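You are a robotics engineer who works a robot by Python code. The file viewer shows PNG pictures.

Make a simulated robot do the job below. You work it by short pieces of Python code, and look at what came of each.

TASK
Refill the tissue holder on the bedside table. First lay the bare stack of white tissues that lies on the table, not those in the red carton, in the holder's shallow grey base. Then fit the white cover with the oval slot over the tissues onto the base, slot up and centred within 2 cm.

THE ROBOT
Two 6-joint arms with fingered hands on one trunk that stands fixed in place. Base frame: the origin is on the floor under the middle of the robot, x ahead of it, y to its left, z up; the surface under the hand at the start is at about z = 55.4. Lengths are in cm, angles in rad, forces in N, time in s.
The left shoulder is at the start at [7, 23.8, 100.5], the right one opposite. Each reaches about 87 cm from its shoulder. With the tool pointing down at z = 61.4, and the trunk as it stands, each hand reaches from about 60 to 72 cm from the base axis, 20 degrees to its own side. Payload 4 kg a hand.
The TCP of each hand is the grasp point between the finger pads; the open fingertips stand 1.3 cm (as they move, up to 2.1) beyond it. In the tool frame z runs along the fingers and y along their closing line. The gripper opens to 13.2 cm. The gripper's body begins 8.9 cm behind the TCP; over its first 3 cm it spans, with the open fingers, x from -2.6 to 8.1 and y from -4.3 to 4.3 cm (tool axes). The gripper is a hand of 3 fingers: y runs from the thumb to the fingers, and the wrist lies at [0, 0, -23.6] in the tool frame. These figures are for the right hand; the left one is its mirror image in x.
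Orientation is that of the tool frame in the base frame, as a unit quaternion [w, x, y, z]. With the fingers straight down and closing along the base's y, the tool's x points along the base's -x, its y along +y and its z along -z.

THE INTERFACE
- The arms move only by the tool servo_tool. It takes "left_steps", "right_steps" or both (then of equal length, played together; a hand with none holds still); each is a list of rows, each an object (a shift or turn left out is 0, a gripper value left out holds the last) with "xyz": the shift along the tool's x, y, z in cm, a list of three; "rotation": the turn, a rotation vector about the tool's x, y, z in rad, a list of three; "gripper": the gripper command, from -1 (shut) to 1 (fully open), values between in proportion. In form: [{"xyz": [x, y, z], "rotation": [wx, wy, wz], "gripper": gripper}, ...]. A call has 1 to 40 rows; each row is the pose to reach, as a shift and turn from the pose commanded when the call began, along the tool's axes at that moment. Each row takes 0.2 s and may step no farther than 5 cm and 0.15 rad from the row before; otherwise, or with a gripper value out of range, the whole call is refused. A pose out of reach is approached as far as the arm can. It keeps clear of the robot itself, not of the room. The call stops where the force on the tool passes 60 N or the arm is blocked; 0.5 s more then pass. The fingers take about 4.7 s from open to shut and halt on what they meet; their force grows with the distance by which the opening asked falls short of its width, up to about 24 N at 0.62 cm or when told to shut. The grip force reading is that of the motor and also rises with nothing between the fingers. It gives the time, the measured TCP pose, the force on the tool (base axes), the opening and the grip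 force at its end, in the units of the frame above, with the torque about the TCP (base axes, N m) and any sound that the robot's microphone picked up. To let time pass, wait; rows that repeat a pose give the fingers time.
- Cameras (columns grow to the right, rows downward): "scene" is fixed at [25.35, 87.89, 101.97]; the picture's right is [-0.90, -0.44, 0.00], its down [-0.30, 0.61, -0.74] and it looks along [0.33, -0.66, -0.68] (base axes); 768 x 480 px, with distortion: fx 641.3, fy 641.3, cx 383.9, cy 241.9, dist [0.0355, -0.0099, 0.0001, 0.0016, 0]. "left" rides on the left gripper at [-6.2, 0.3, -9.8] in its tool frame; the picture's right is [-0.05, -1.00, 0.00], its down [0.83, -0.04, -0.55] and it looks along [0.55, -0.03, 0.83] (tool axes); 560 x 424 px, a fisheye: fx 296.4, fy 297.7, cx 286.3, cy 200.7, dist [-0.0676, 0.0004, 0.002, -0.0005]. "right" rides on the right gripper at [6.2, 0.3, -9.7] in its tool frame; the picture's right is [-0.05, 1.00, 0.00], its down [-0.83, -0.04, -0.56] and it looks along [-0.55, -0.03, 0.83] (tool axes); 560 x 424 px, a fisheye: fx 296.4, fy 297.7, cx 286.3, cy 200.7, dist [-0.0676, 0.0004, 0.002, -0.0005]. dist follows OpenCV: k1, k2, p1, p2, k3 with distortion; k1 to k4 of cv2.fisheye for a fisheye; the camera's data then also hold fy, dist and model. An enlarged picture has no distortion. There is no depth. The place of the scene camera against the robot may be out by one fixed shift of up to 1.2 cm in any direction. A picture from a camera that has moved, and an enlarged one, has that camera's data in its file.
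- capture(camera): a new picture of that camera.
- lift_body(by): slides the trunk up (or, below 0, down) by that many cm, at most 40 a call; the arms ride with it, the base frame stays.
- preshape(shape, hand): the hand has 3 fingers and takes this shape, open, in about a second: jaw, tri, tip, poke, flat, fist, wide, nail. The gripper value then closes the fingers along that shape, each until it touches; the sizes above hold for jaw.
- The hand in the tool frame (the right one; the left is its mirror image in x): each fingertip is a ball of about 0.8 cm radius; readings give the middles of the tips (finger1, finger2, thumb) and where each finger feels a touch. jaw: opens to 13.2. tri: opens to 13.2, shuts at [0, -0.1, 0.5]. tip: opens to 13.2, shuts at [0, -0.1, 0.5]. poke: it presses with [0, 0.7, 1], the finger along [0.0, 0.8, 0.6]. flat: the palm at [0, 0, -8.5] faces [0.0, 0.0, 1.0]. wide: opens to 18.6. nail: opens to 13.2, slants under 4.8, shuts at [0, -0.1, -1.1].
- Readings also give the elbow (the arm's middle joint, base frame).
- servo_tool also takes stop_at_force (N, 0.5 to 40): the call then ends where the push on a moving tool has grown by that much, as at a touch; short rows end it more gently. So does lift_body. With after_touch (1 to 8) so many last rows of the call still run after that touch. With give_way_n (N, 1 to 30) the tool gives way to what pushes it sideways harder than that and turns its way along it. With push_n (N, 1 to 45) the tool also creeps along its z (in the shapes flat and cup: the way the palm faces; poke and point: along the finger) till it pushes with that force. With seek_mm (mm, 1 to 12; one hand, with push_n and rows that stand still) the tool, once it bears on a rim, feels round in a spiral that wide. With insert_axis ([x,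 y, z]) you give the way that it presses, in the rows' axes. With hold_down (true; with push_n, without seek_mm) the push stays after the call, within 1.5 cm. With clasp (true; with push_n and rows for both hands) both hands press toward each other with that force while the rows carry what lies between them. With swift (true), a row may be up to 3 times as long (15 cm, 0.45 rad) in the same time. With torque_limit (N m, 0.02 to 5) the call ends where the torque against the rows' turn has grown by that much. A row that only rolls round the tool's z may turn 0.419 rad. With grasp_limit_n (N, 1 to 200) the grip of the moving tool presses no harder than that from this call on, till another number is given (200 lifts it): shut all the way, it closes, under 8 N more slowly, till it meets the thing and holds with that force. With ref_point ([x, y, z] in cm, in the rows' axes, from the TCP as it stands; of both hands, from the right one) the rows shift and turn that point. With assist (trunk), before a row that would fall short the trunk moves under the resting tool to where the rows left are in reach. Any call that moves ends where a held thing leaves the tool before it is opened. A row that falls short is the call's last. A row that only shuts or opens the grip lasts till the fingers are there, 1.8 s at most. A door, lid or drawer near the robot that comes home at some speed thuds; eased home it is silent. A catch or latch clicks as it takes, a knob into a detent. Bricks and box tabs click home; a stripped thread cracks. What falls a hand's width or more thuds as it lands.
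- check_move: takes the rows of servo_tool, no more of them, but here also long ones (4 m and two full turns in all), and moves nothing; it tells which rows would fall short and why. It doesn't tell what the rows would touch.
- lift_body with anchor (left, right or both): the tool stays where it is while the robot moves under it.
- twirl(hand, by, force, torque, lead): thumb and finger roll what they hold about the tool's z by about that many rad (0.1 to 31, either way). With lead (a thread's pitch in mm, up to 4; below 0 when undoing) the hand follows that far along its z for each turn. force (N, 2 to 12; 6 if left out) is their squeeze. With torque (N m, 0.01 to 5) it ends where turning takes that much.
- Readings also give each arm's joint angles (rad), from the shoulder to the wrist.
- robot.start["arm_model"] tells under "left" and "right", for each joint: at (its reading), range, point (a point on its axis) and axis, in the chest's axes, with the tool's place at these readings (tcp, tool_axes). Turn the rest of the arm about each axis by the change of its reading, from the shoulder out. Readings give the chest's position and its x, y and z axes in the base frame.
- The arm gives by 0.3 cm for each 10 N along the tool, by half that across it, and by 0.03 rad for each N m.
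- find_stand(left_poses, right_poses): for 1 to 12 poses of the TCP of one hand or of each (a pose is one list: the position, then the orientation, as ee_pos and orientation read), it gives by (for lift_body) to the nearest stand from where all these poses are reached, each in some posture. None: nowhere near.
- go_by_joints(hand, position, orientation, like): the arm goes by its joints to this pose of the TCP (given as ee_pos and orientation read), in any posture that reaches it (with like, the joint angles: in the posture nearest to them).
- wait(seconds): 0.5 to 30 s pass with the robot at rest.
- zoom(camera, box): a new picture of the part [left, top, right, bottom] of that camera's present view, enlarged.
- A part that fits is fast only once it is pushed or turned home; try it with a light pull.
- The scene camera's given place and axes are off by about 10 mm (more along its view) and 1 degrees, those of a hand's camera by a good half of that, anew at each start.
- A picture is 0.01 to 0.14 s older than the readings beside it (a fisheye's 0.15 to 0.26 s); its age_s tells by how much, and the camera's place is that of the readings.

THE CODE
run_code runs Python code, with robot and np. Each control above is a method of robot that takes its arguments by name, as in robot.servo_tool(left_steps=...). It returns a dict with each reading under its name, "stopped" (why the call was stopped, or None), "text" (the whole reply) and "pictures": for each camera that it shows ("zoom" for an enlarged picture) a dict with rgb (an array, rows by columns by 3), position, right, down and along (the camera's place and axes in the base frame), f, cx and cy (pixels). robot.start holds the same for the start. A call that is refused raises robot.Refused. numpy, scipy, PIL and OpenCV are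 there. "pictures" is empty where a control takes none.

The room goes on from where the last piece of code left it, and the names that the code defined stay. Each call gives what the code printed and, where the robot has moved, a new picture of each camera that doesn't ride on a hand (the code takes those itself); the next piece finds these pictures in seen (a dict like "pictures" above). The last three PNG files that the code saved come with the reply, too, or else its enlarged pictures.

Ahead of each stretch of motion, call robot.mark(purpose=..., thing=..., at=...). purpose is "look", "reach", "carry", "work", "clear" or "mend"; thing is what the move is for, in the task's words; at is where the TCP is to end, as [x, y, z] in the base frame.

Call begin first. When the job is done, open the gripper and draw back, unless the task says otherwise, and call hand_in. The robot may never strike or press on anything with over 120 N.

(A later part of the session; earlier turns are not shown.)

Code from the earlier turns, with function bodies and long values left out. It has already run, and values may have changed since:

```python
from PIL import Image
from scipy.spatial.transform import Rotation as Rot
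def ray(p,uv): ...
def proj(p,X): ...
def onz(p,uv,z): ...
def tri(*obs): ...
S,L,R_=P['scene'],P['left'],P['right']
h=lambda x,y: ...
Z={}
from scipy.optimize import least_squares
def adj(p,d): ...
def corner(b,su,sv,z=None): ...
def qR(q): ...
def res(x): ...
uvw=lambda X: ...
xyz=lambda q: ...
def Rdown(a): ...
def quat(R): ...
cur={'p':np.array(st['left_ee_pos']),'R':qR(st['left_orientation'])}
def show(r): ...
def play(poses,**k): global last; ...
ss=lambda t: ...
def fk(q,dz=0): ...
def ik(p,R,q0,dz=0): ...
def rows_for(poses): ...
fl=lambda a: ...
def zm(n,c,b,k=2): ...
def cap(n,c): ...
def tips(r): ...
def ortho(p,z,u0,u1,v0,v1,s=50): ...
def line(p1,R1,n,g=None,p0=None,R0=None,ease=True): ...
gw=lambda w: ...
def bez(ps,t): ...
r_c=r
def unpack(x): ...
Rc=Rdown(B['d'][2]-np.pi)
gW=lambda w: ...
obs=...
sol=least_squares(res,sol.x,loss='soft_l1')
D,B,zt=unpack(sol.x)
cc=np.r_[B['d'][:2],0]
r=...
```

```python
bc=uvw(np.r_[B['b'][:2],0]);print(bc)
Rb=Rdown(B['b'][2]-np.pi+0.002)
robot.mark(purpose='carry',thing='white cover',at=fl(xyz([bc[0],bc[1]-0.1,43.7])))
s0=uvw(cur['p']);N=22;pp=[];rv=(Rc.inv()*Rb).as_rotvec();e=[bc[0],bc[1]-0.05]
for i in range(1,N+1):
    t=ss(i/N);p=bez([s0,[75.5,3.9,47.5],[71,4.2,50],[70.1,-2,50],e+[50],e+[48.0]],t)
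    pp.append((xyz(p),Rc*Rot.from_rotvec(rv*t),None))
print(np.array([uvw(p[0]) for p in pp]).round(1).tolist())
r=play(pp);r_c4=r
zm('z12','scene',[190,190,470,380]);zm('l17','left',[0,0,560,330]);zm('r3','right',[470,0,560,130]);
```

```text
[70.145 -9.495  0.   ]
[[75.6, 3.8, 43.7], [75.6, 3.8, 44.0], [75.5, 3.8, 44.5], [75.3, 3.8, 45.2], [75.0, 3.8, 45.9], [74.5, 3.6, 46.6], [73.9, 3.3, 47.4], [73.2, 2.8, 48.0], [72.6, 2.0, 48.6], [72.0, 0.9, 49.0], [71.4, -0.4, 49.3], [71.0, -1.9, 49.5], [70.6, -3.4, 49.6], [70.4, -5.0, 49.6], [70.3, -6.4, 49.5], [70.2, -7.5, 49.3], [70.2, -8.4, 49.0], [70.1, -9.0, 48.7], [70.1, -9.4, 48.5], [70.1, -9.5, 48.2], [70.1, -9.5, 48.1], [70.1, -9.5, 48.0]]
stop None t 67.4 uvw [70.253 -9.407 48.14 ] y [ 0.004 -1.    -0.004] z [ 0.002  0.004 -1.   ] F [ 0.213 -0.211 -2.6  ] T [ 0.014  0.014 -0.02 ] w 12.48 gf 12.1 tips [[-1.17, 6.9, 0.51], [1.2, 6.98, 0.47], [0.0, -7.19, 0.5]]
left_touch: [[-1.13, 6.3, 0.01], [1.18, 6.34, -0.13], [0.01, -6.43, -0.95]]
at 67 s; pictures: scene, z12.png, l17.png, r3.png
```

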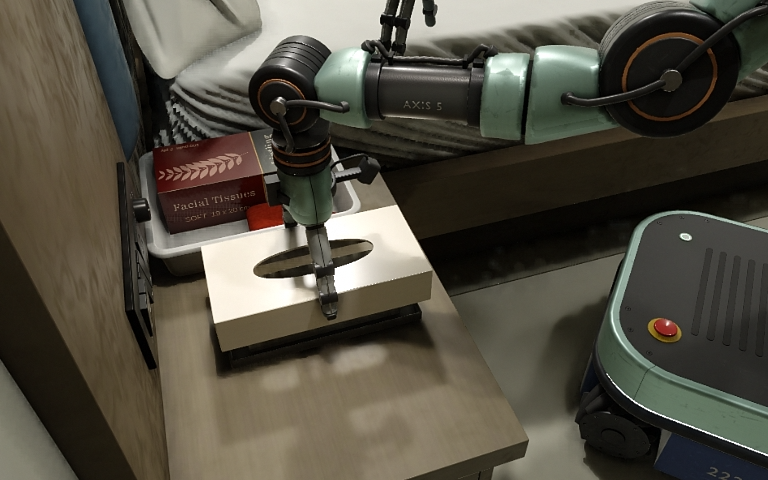

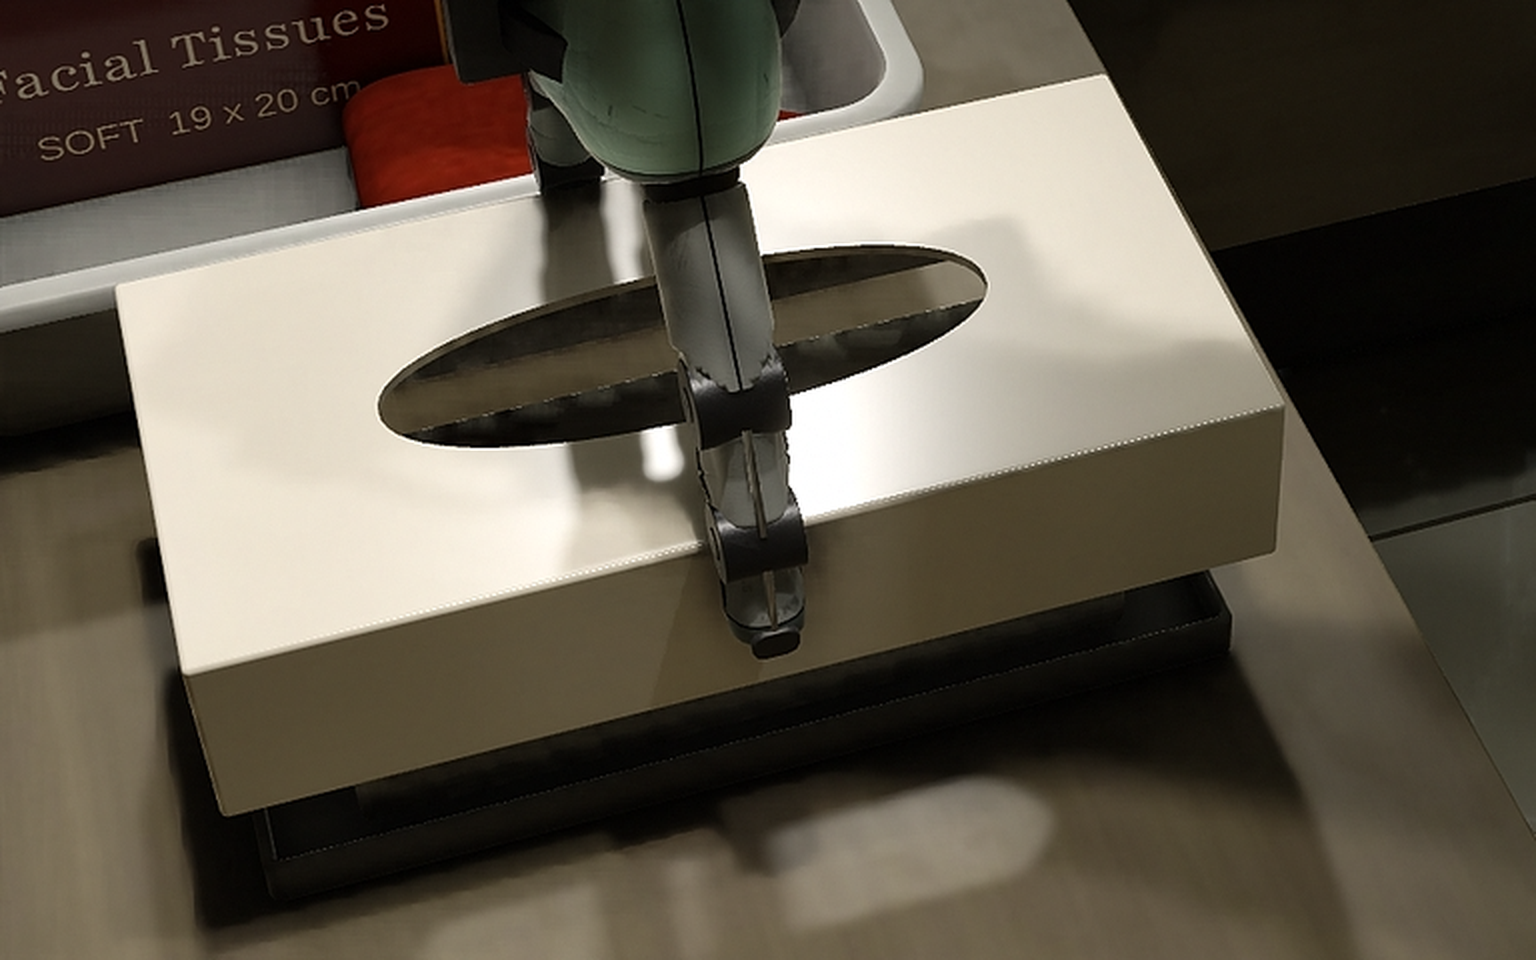

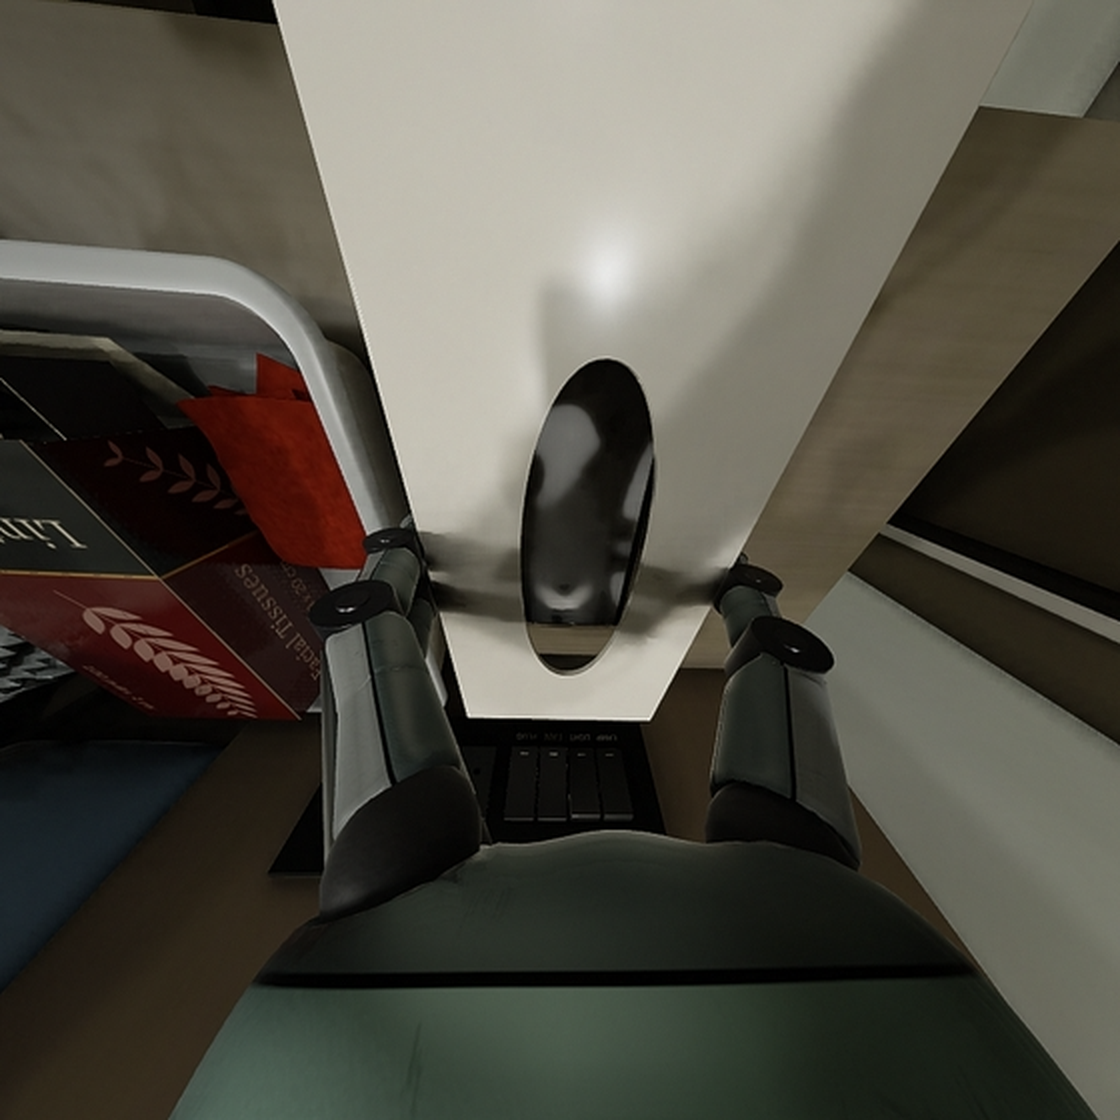

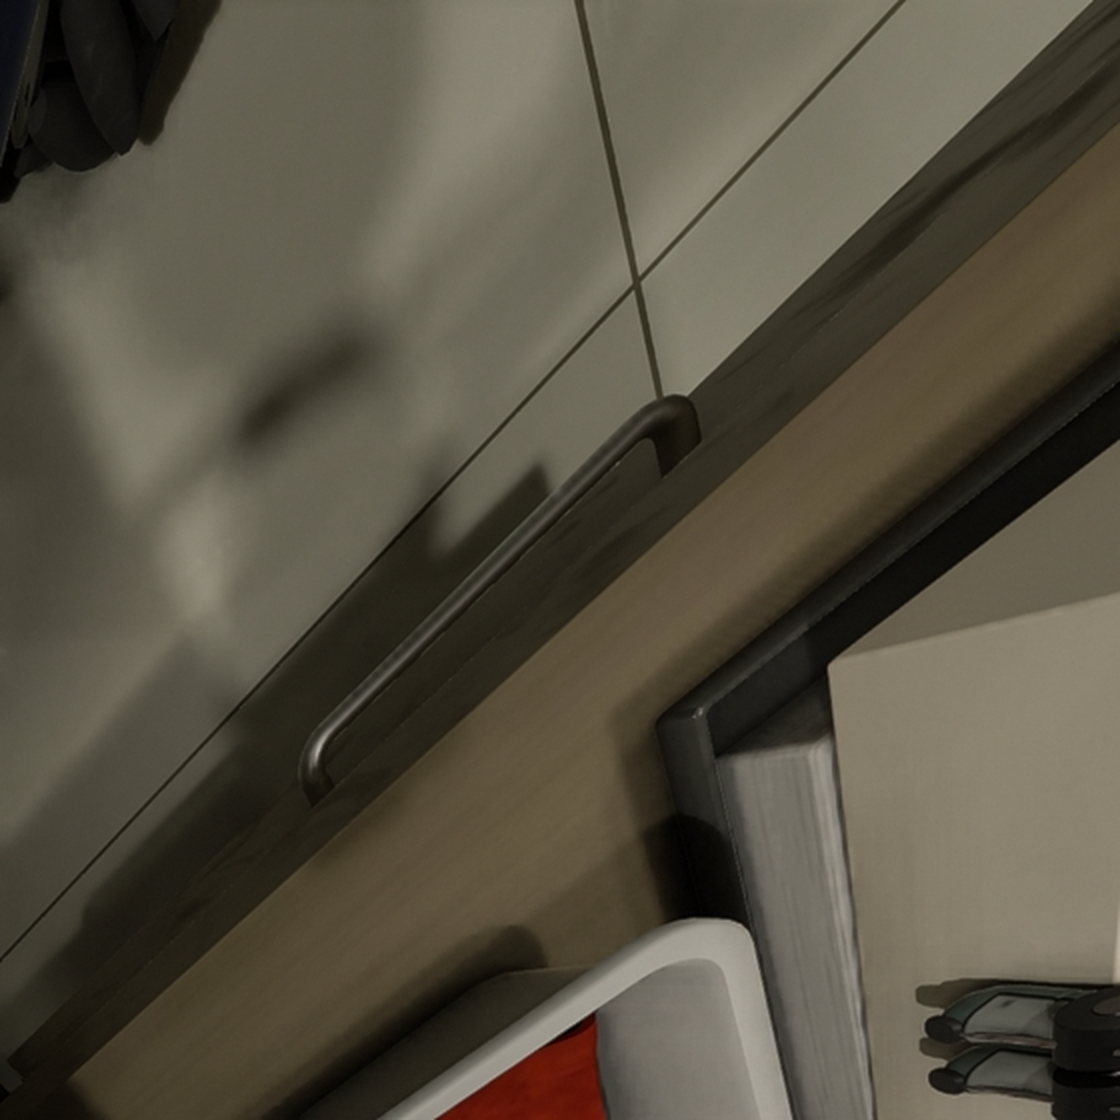

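```python
A={n:adj(Z[n],D[n[0]]) for n in Z}
Lc,Wc=B['c'][3:5];Hc=B['c'][5]-zt
oc=[('z12',(-1,-1,1),(1104,73)),('z12',(-1,1,1),(1286,405)),('z12',(1,1,1),(183,676)),('z12',(1,-1,1),(114,286)),('z12',(-1,1,0),(1275,552)),('z12',(1,1,0),(222,817)),('l17',(1,-1,1),(467,718)),('l17',(1,1,1),(650,721)),('r3',(-1,-1,0),(828,663))]
def cp(x,k): return xyz(x[:3]+Rot.from_rotvec(x[3:6]).apply([k[0]*Lc/2,k[1]*Wc/2,k[2]*Hc]))
for sel in(oc,oc[:6]):
    f=lambda x:np.r_[np.concatenate([proj(A[n],cp(x,k))[0]-h(*q) for n,k,q in sel]),(x[2]-(zt+4.42))/0.1]
    s=least_squares(f,[70.1,-9.5,44.3,0,0,0]);print(s.x,s.fun.round(1))
print('base',bc,B['b'][2]-0.78)
print('r3 base corner',uvw(onz(A['r3'],h(695,708),B['b'][5])),uvw(corner(B['b'],-1,-1)),'cover corner',uvw(onz(A['r3'],h(828,663),zt+4.42)))
print('scene base',[uvw(onz(A['z12'],h(*q),zt)).round(2) for q in[(1230,654),(273,899)]],'cover',[uvw(onz(A['z12'],h(*q),zt+4.42)).round(2) for q in[(1275,552),(222,817)]])
print('scene base top',[uvw(onz(A['z2'],q,B['b'][5])).round(2) for q in[(614,73),(711,262),(98,424),(55,203)]])
```

```text
[70.087 -9.228 44.342 -0.002  0.01  -0.005] [ 1.1 -0.5  0.1  0.8 -1.3 -0.2 -0.3  0.1  1.1 -0.7  0.   0.7 -0.  -0.2
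  0.1  0.3 -0.4  0.4  0.6]
[70.093 -9.308 44.264 -0.003  0.005 -0.001] [ 0.1  0.  -0.2  0.8 -0.3 -0.6 -0.5  0.   0.4 -0.7  0.5  0.4 -0.2]
base [70.145 -9.495  0.   ] 0.007192998970647957
r3 base corner [ 58.131 -15.244  41.063] [ 58.238 -15.303  41.063] cover corner [ 57.644 -15.296  44.282]
scene base [array([58.21, -3.77, 39.86]), array([82.1 , -3.82, 39.86])] cover [array([57.56, -2.95, 44.28]), array([82.66, -2.92, 44.28])]
scene base top [array([ 58.21, -15.31,  41.06]), array([58.09, -3.94, 41.06]), array([82.08, -3.68, 41.06]), array([ 82.09, -15.21,  41.06])]
at 67 s; pictures: none, as the robot has not moved
```

```python
s0=uvw(cur['p']);Rb2=Rot.from_rotvec([0,0,0.005])*Rb
e1=xyz([s0[0]+0.02,s0[1]-0.3,46.0]);e2=xyz([s0[0]+0.02,s0[1]-0.3,43.45])
r=play(line(e1,Rb2,5,ease=False)+line(e2,Rb2,9,p0=e1,R0=Rb2,ease=False),stop_at_force=3.5)
zm('z13','scene',[190,200,470,390]);zm('r3','right',[470,0,560,130]);cap('l18','left');
```

```text
stop None t 70.6 uvw [70.22  -9.839 43.74 ] y [ 0.015 -1.     0.   ] z [ 0.  0. -1.] F [-0.072  0.212  0.2  ] T [-0.141 -0.001  0.03 ] w 12.33 gf 11.8 tips [[-1.24, 6.82, 0.57], [1.24, 6.82, 0.45], [0.02, -7.2, 0.42]]
left_touch: [[-1.1, 6.19, -0.03], [1.16, 6.19, -0.02], [-0.03, -6.42, -0.96]]
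at 71 s; pictures: scene, z13.png, r3.png, l18.png
```

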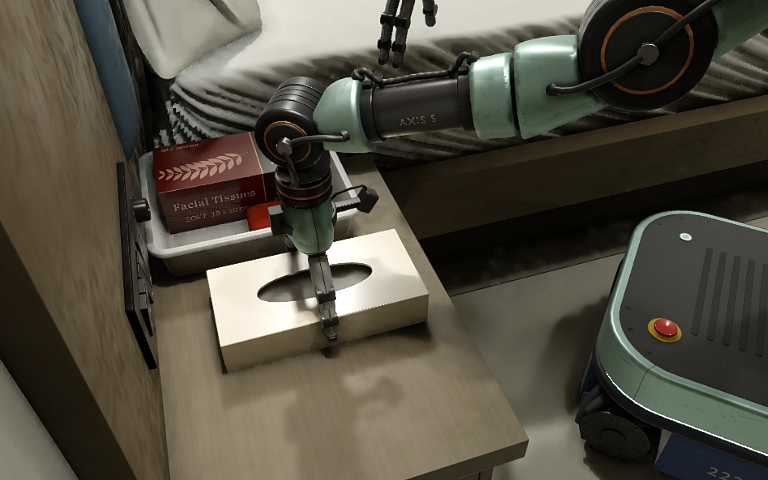

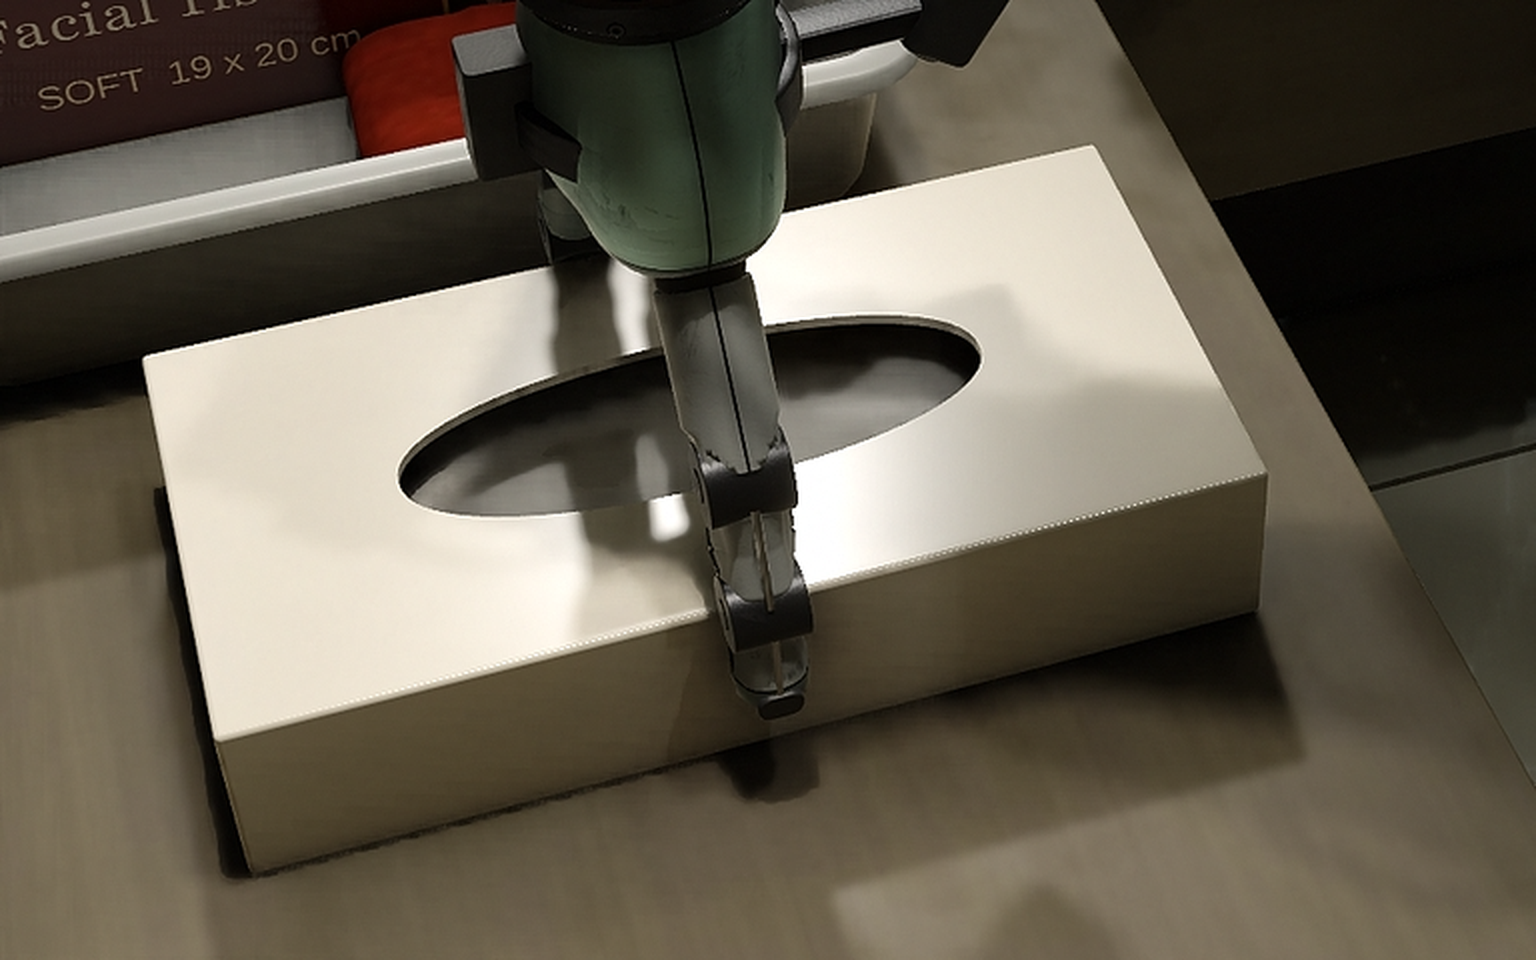

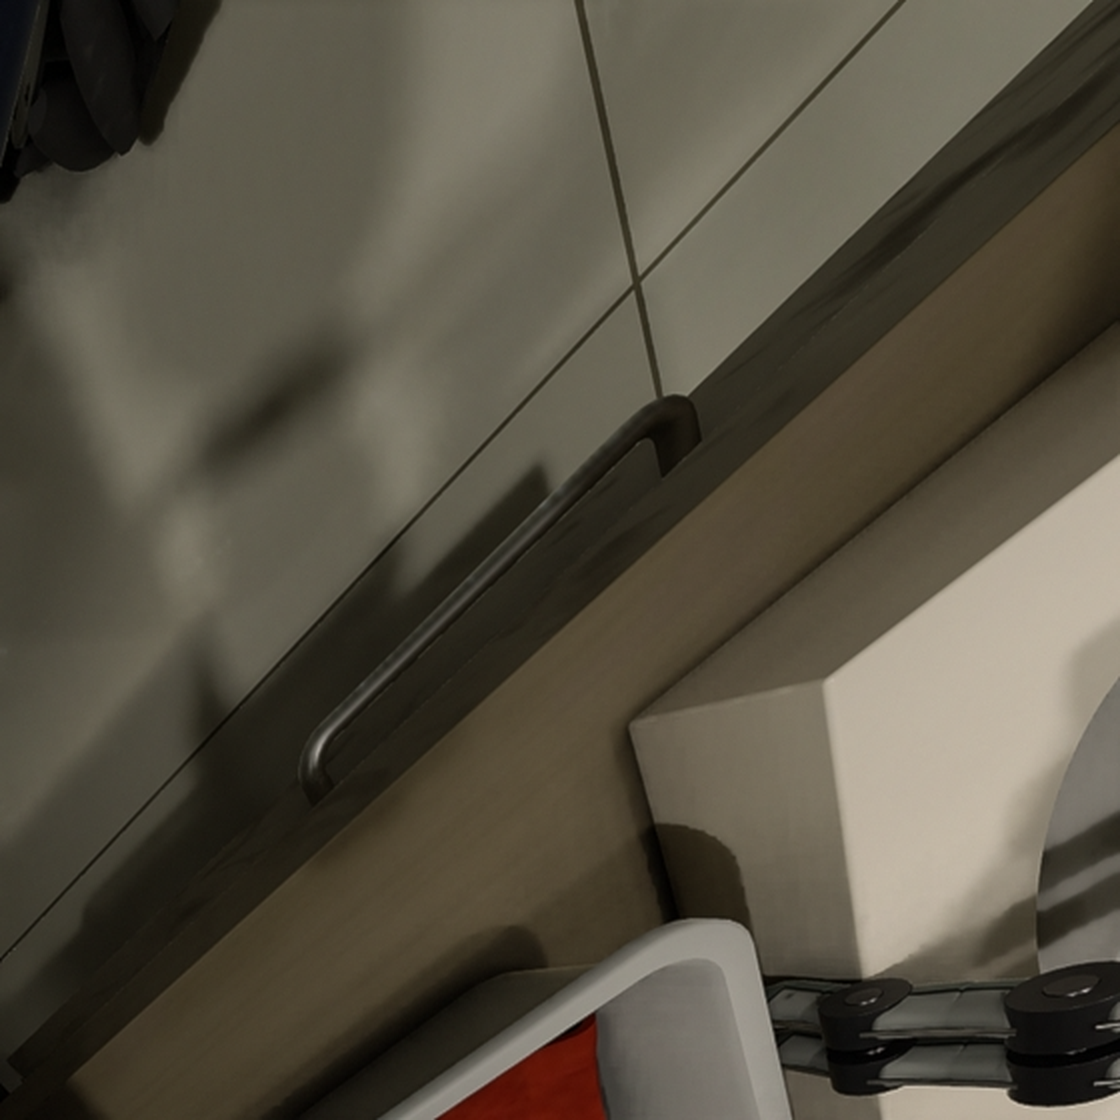

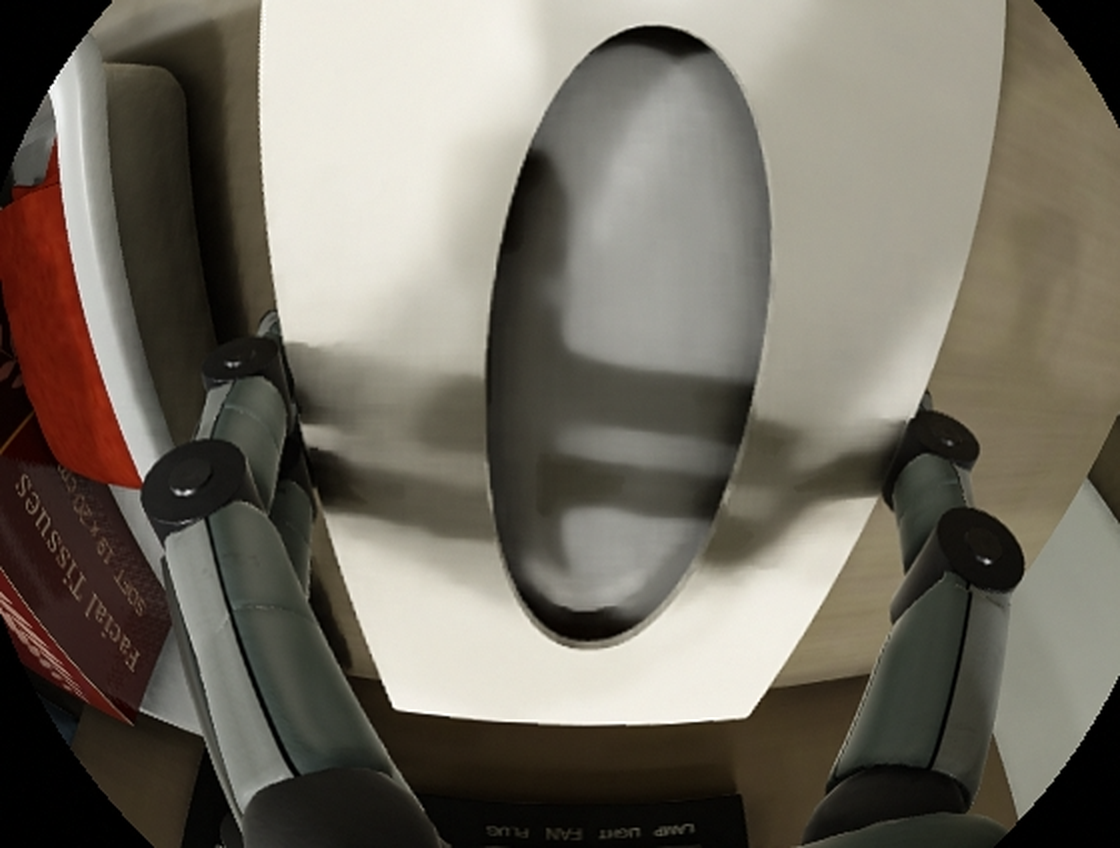

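```python
s0=uvw(cur['p']);end=[60,-9.8,56.5]
robot.mark(purpose='clear',thing='white cover',at=fl(xyz(end)))
r=play([(cur['p'],cur['R'],gW(14.1))]*2)
assert r['left_width']>13.6
N=13
pp=[(xyz(bez([s0,s0+[0,0,6],s0+[0,0,12.5],end],ss(i/N))),cur['R'],None) for i in range(1,N+1)]
r=play(pp)
zm('z14','scene',[190,200,470,390]);cap('l19','left')
s1=robot.capture(camera='scene')['pictures']['scene']
Image.fromarray(((s1['rgb'].astype(int)+S['rgb'])//2).astype(np.uint8)).resize((1536,960)).save('blend.png')
```

```text
stop None t 72.2 uvw [70.234 -9.796 43.39 ] y [ 0.013 -1.    -0.005] z [-0.002  0.005 -1.   ] F [ 0.207  0.92  -0.5  ] T [-0.     0.014  0.   ] w 13.99 gf 0.0 tips [[-1.2, 7.82, 0.26], [1.18, 7.79, 0.26], [-0.04, -8.03, 0.15]]
stop None t 75.8 uvw [59.896 -9.725 56.64 ] y [ 0.013 -1.    -0.005] z [-0.002  0.005 -1.   ] F [-0.706 -0.287 -0.3  ] T [0.035 0.007 0.   ] w 13.99 gf 0.0 tips [[-1.2, 7.82, 0.26], [1.18, 7.79, 0.26], [-0.04, -8.03, 0.15]]
at 76 s; pictures: scene, z14.png, l19.png, blend.png
```

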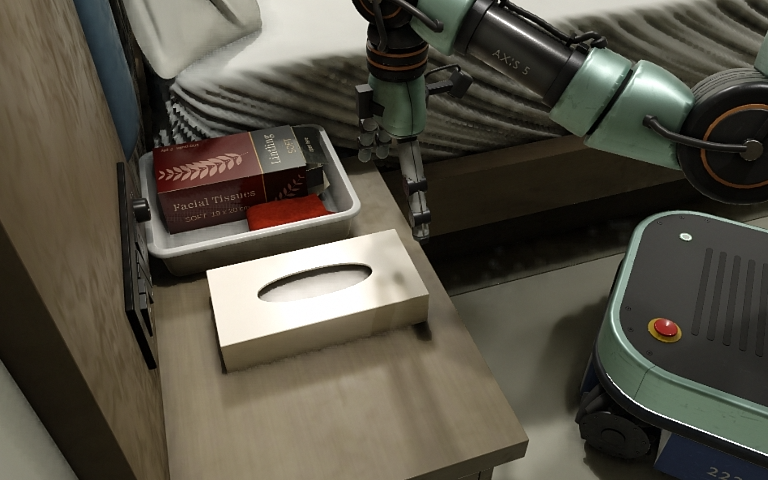

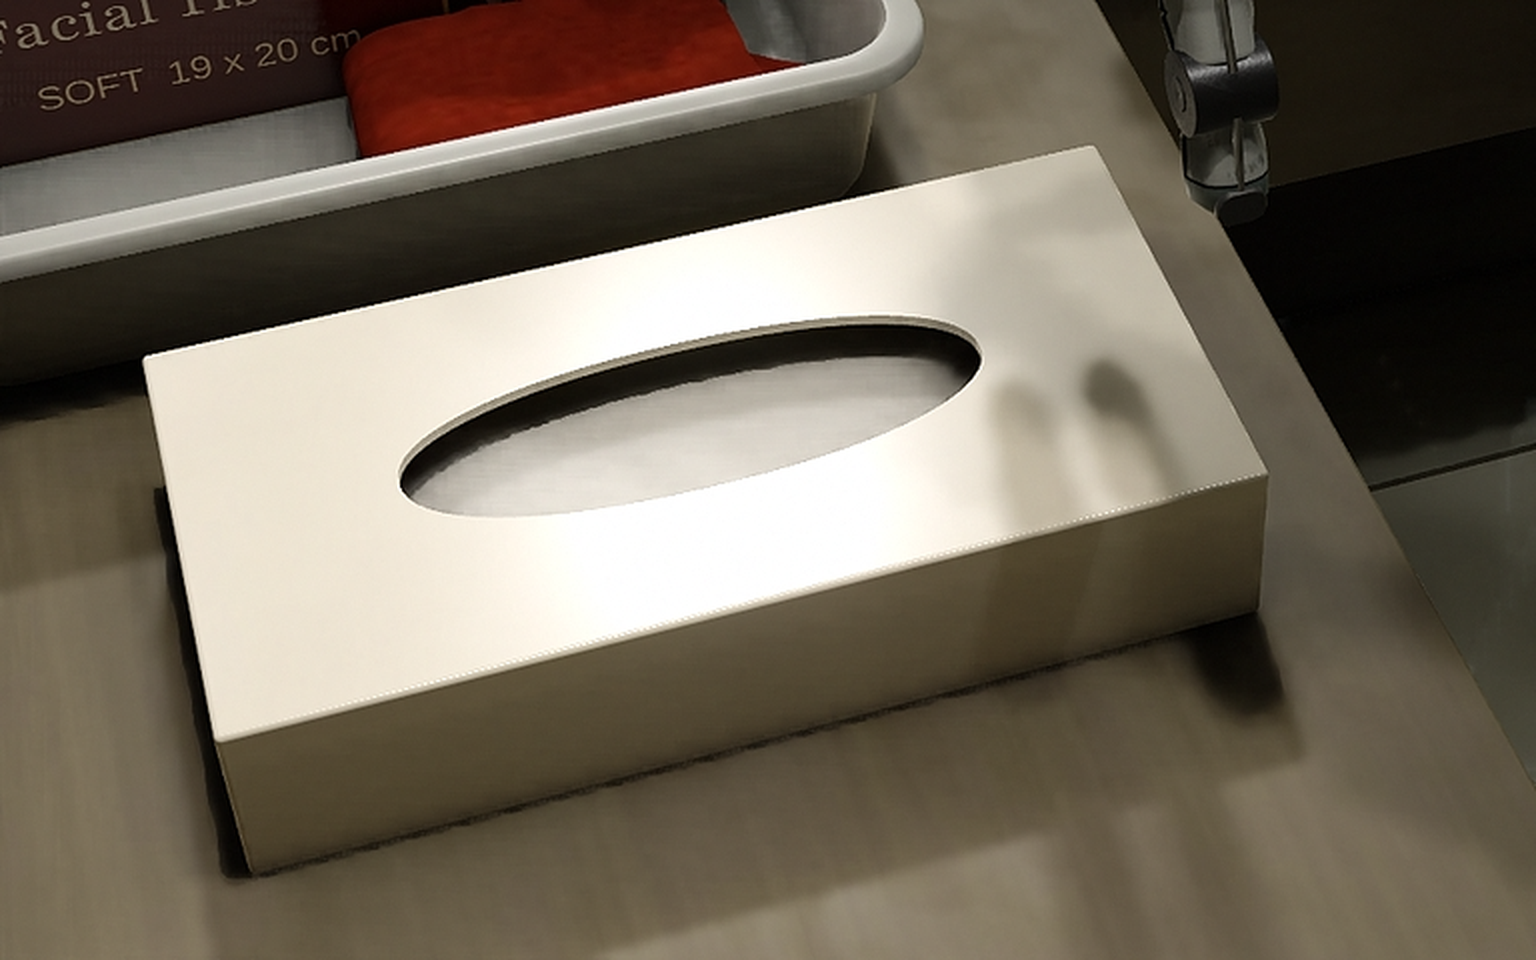

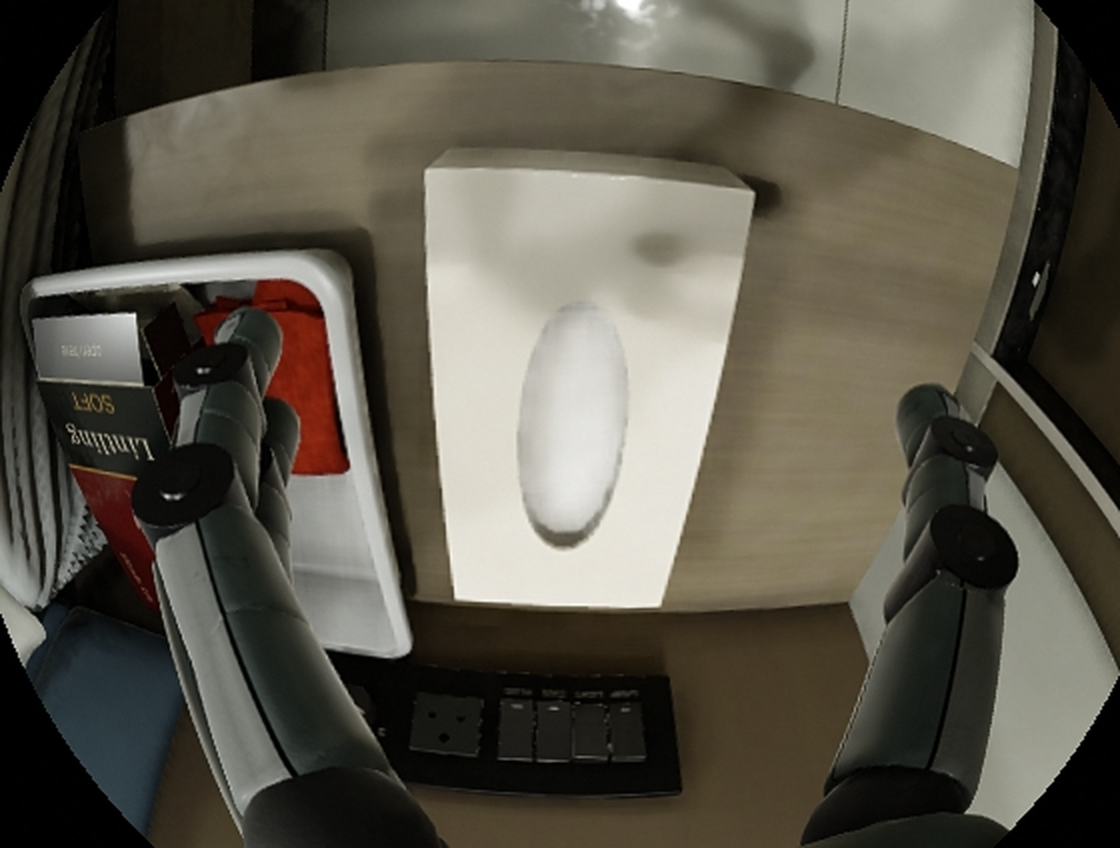

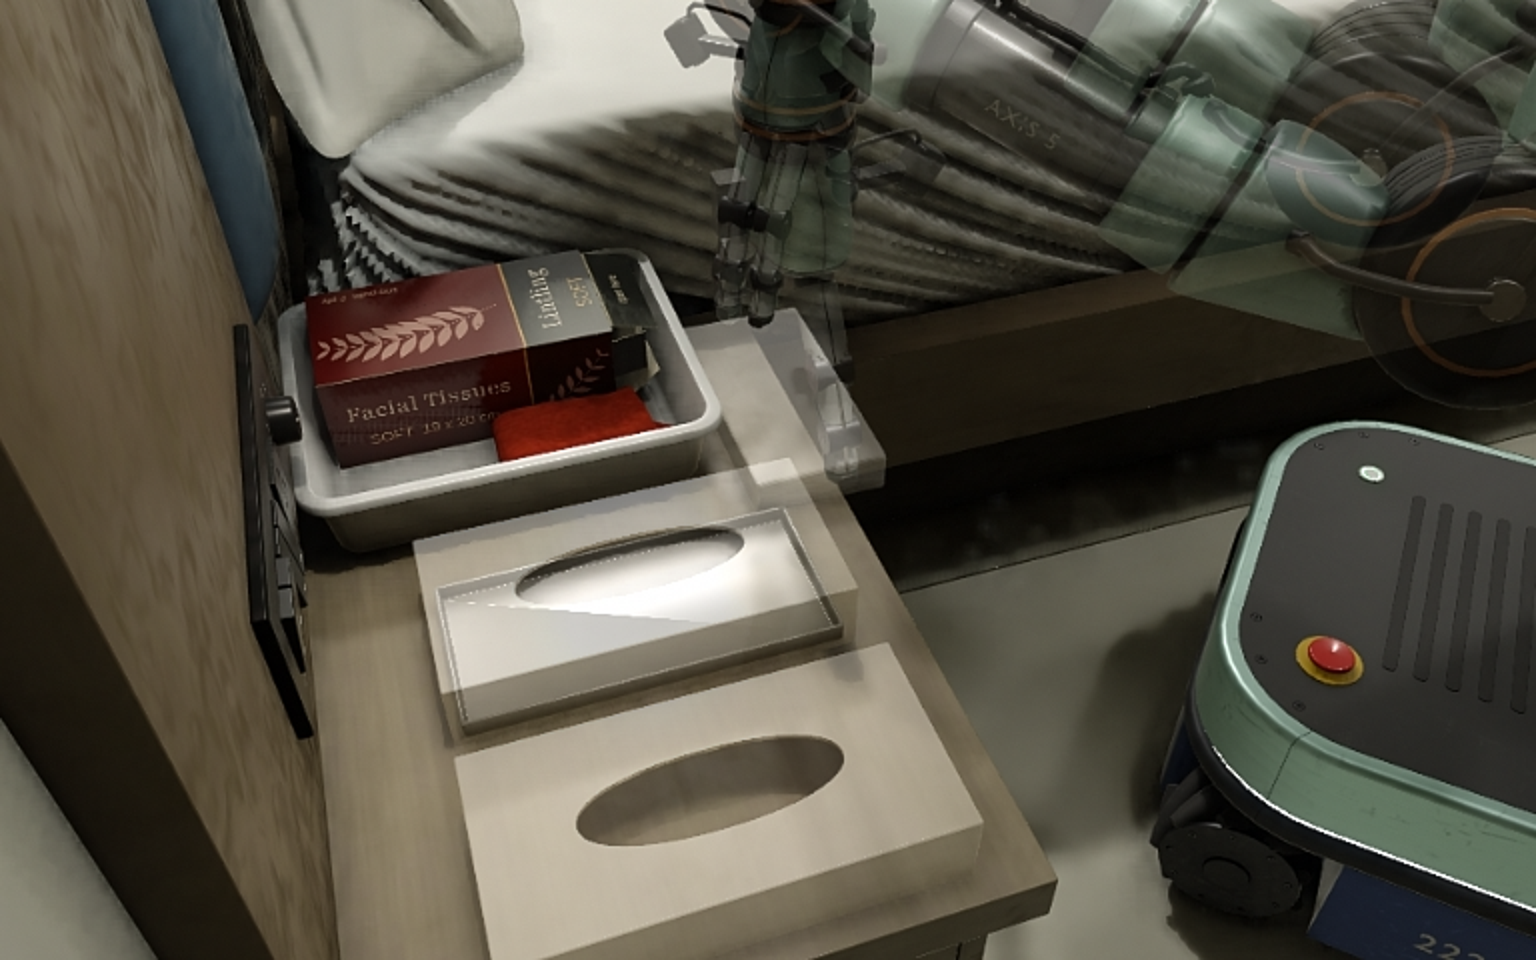

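```python
A={n:adj(Z[n],D[n[0]]) for n in Z}
X=np.array([uvw(tri((A['z14'],h(*a)),(A['l19'],h(*b)))[0]) for a,b in[((1093,144),(424,169)),((1269,473),(756,190)),((215,742),(661,607)),((142,357),(454,600))]])
print(X,X.mean(0),'base',bc,'cover top on table',B['c'][5])
```

```text
[[ 57.597 -16.265  44.589]
 [ 57.489  -3.47   44.722]
 [ 82.684  -3.332  44.65 ]
 [ 82.784 -16.162  44.617]] [70.139 -9.807 44.645] base [70.145 -9.495  0.   ] cover top on table 44.780098311605954
at 76 s; pictures: none, as the robot has not moved
```

Request:
hand_in()

```text
Handed in.
```

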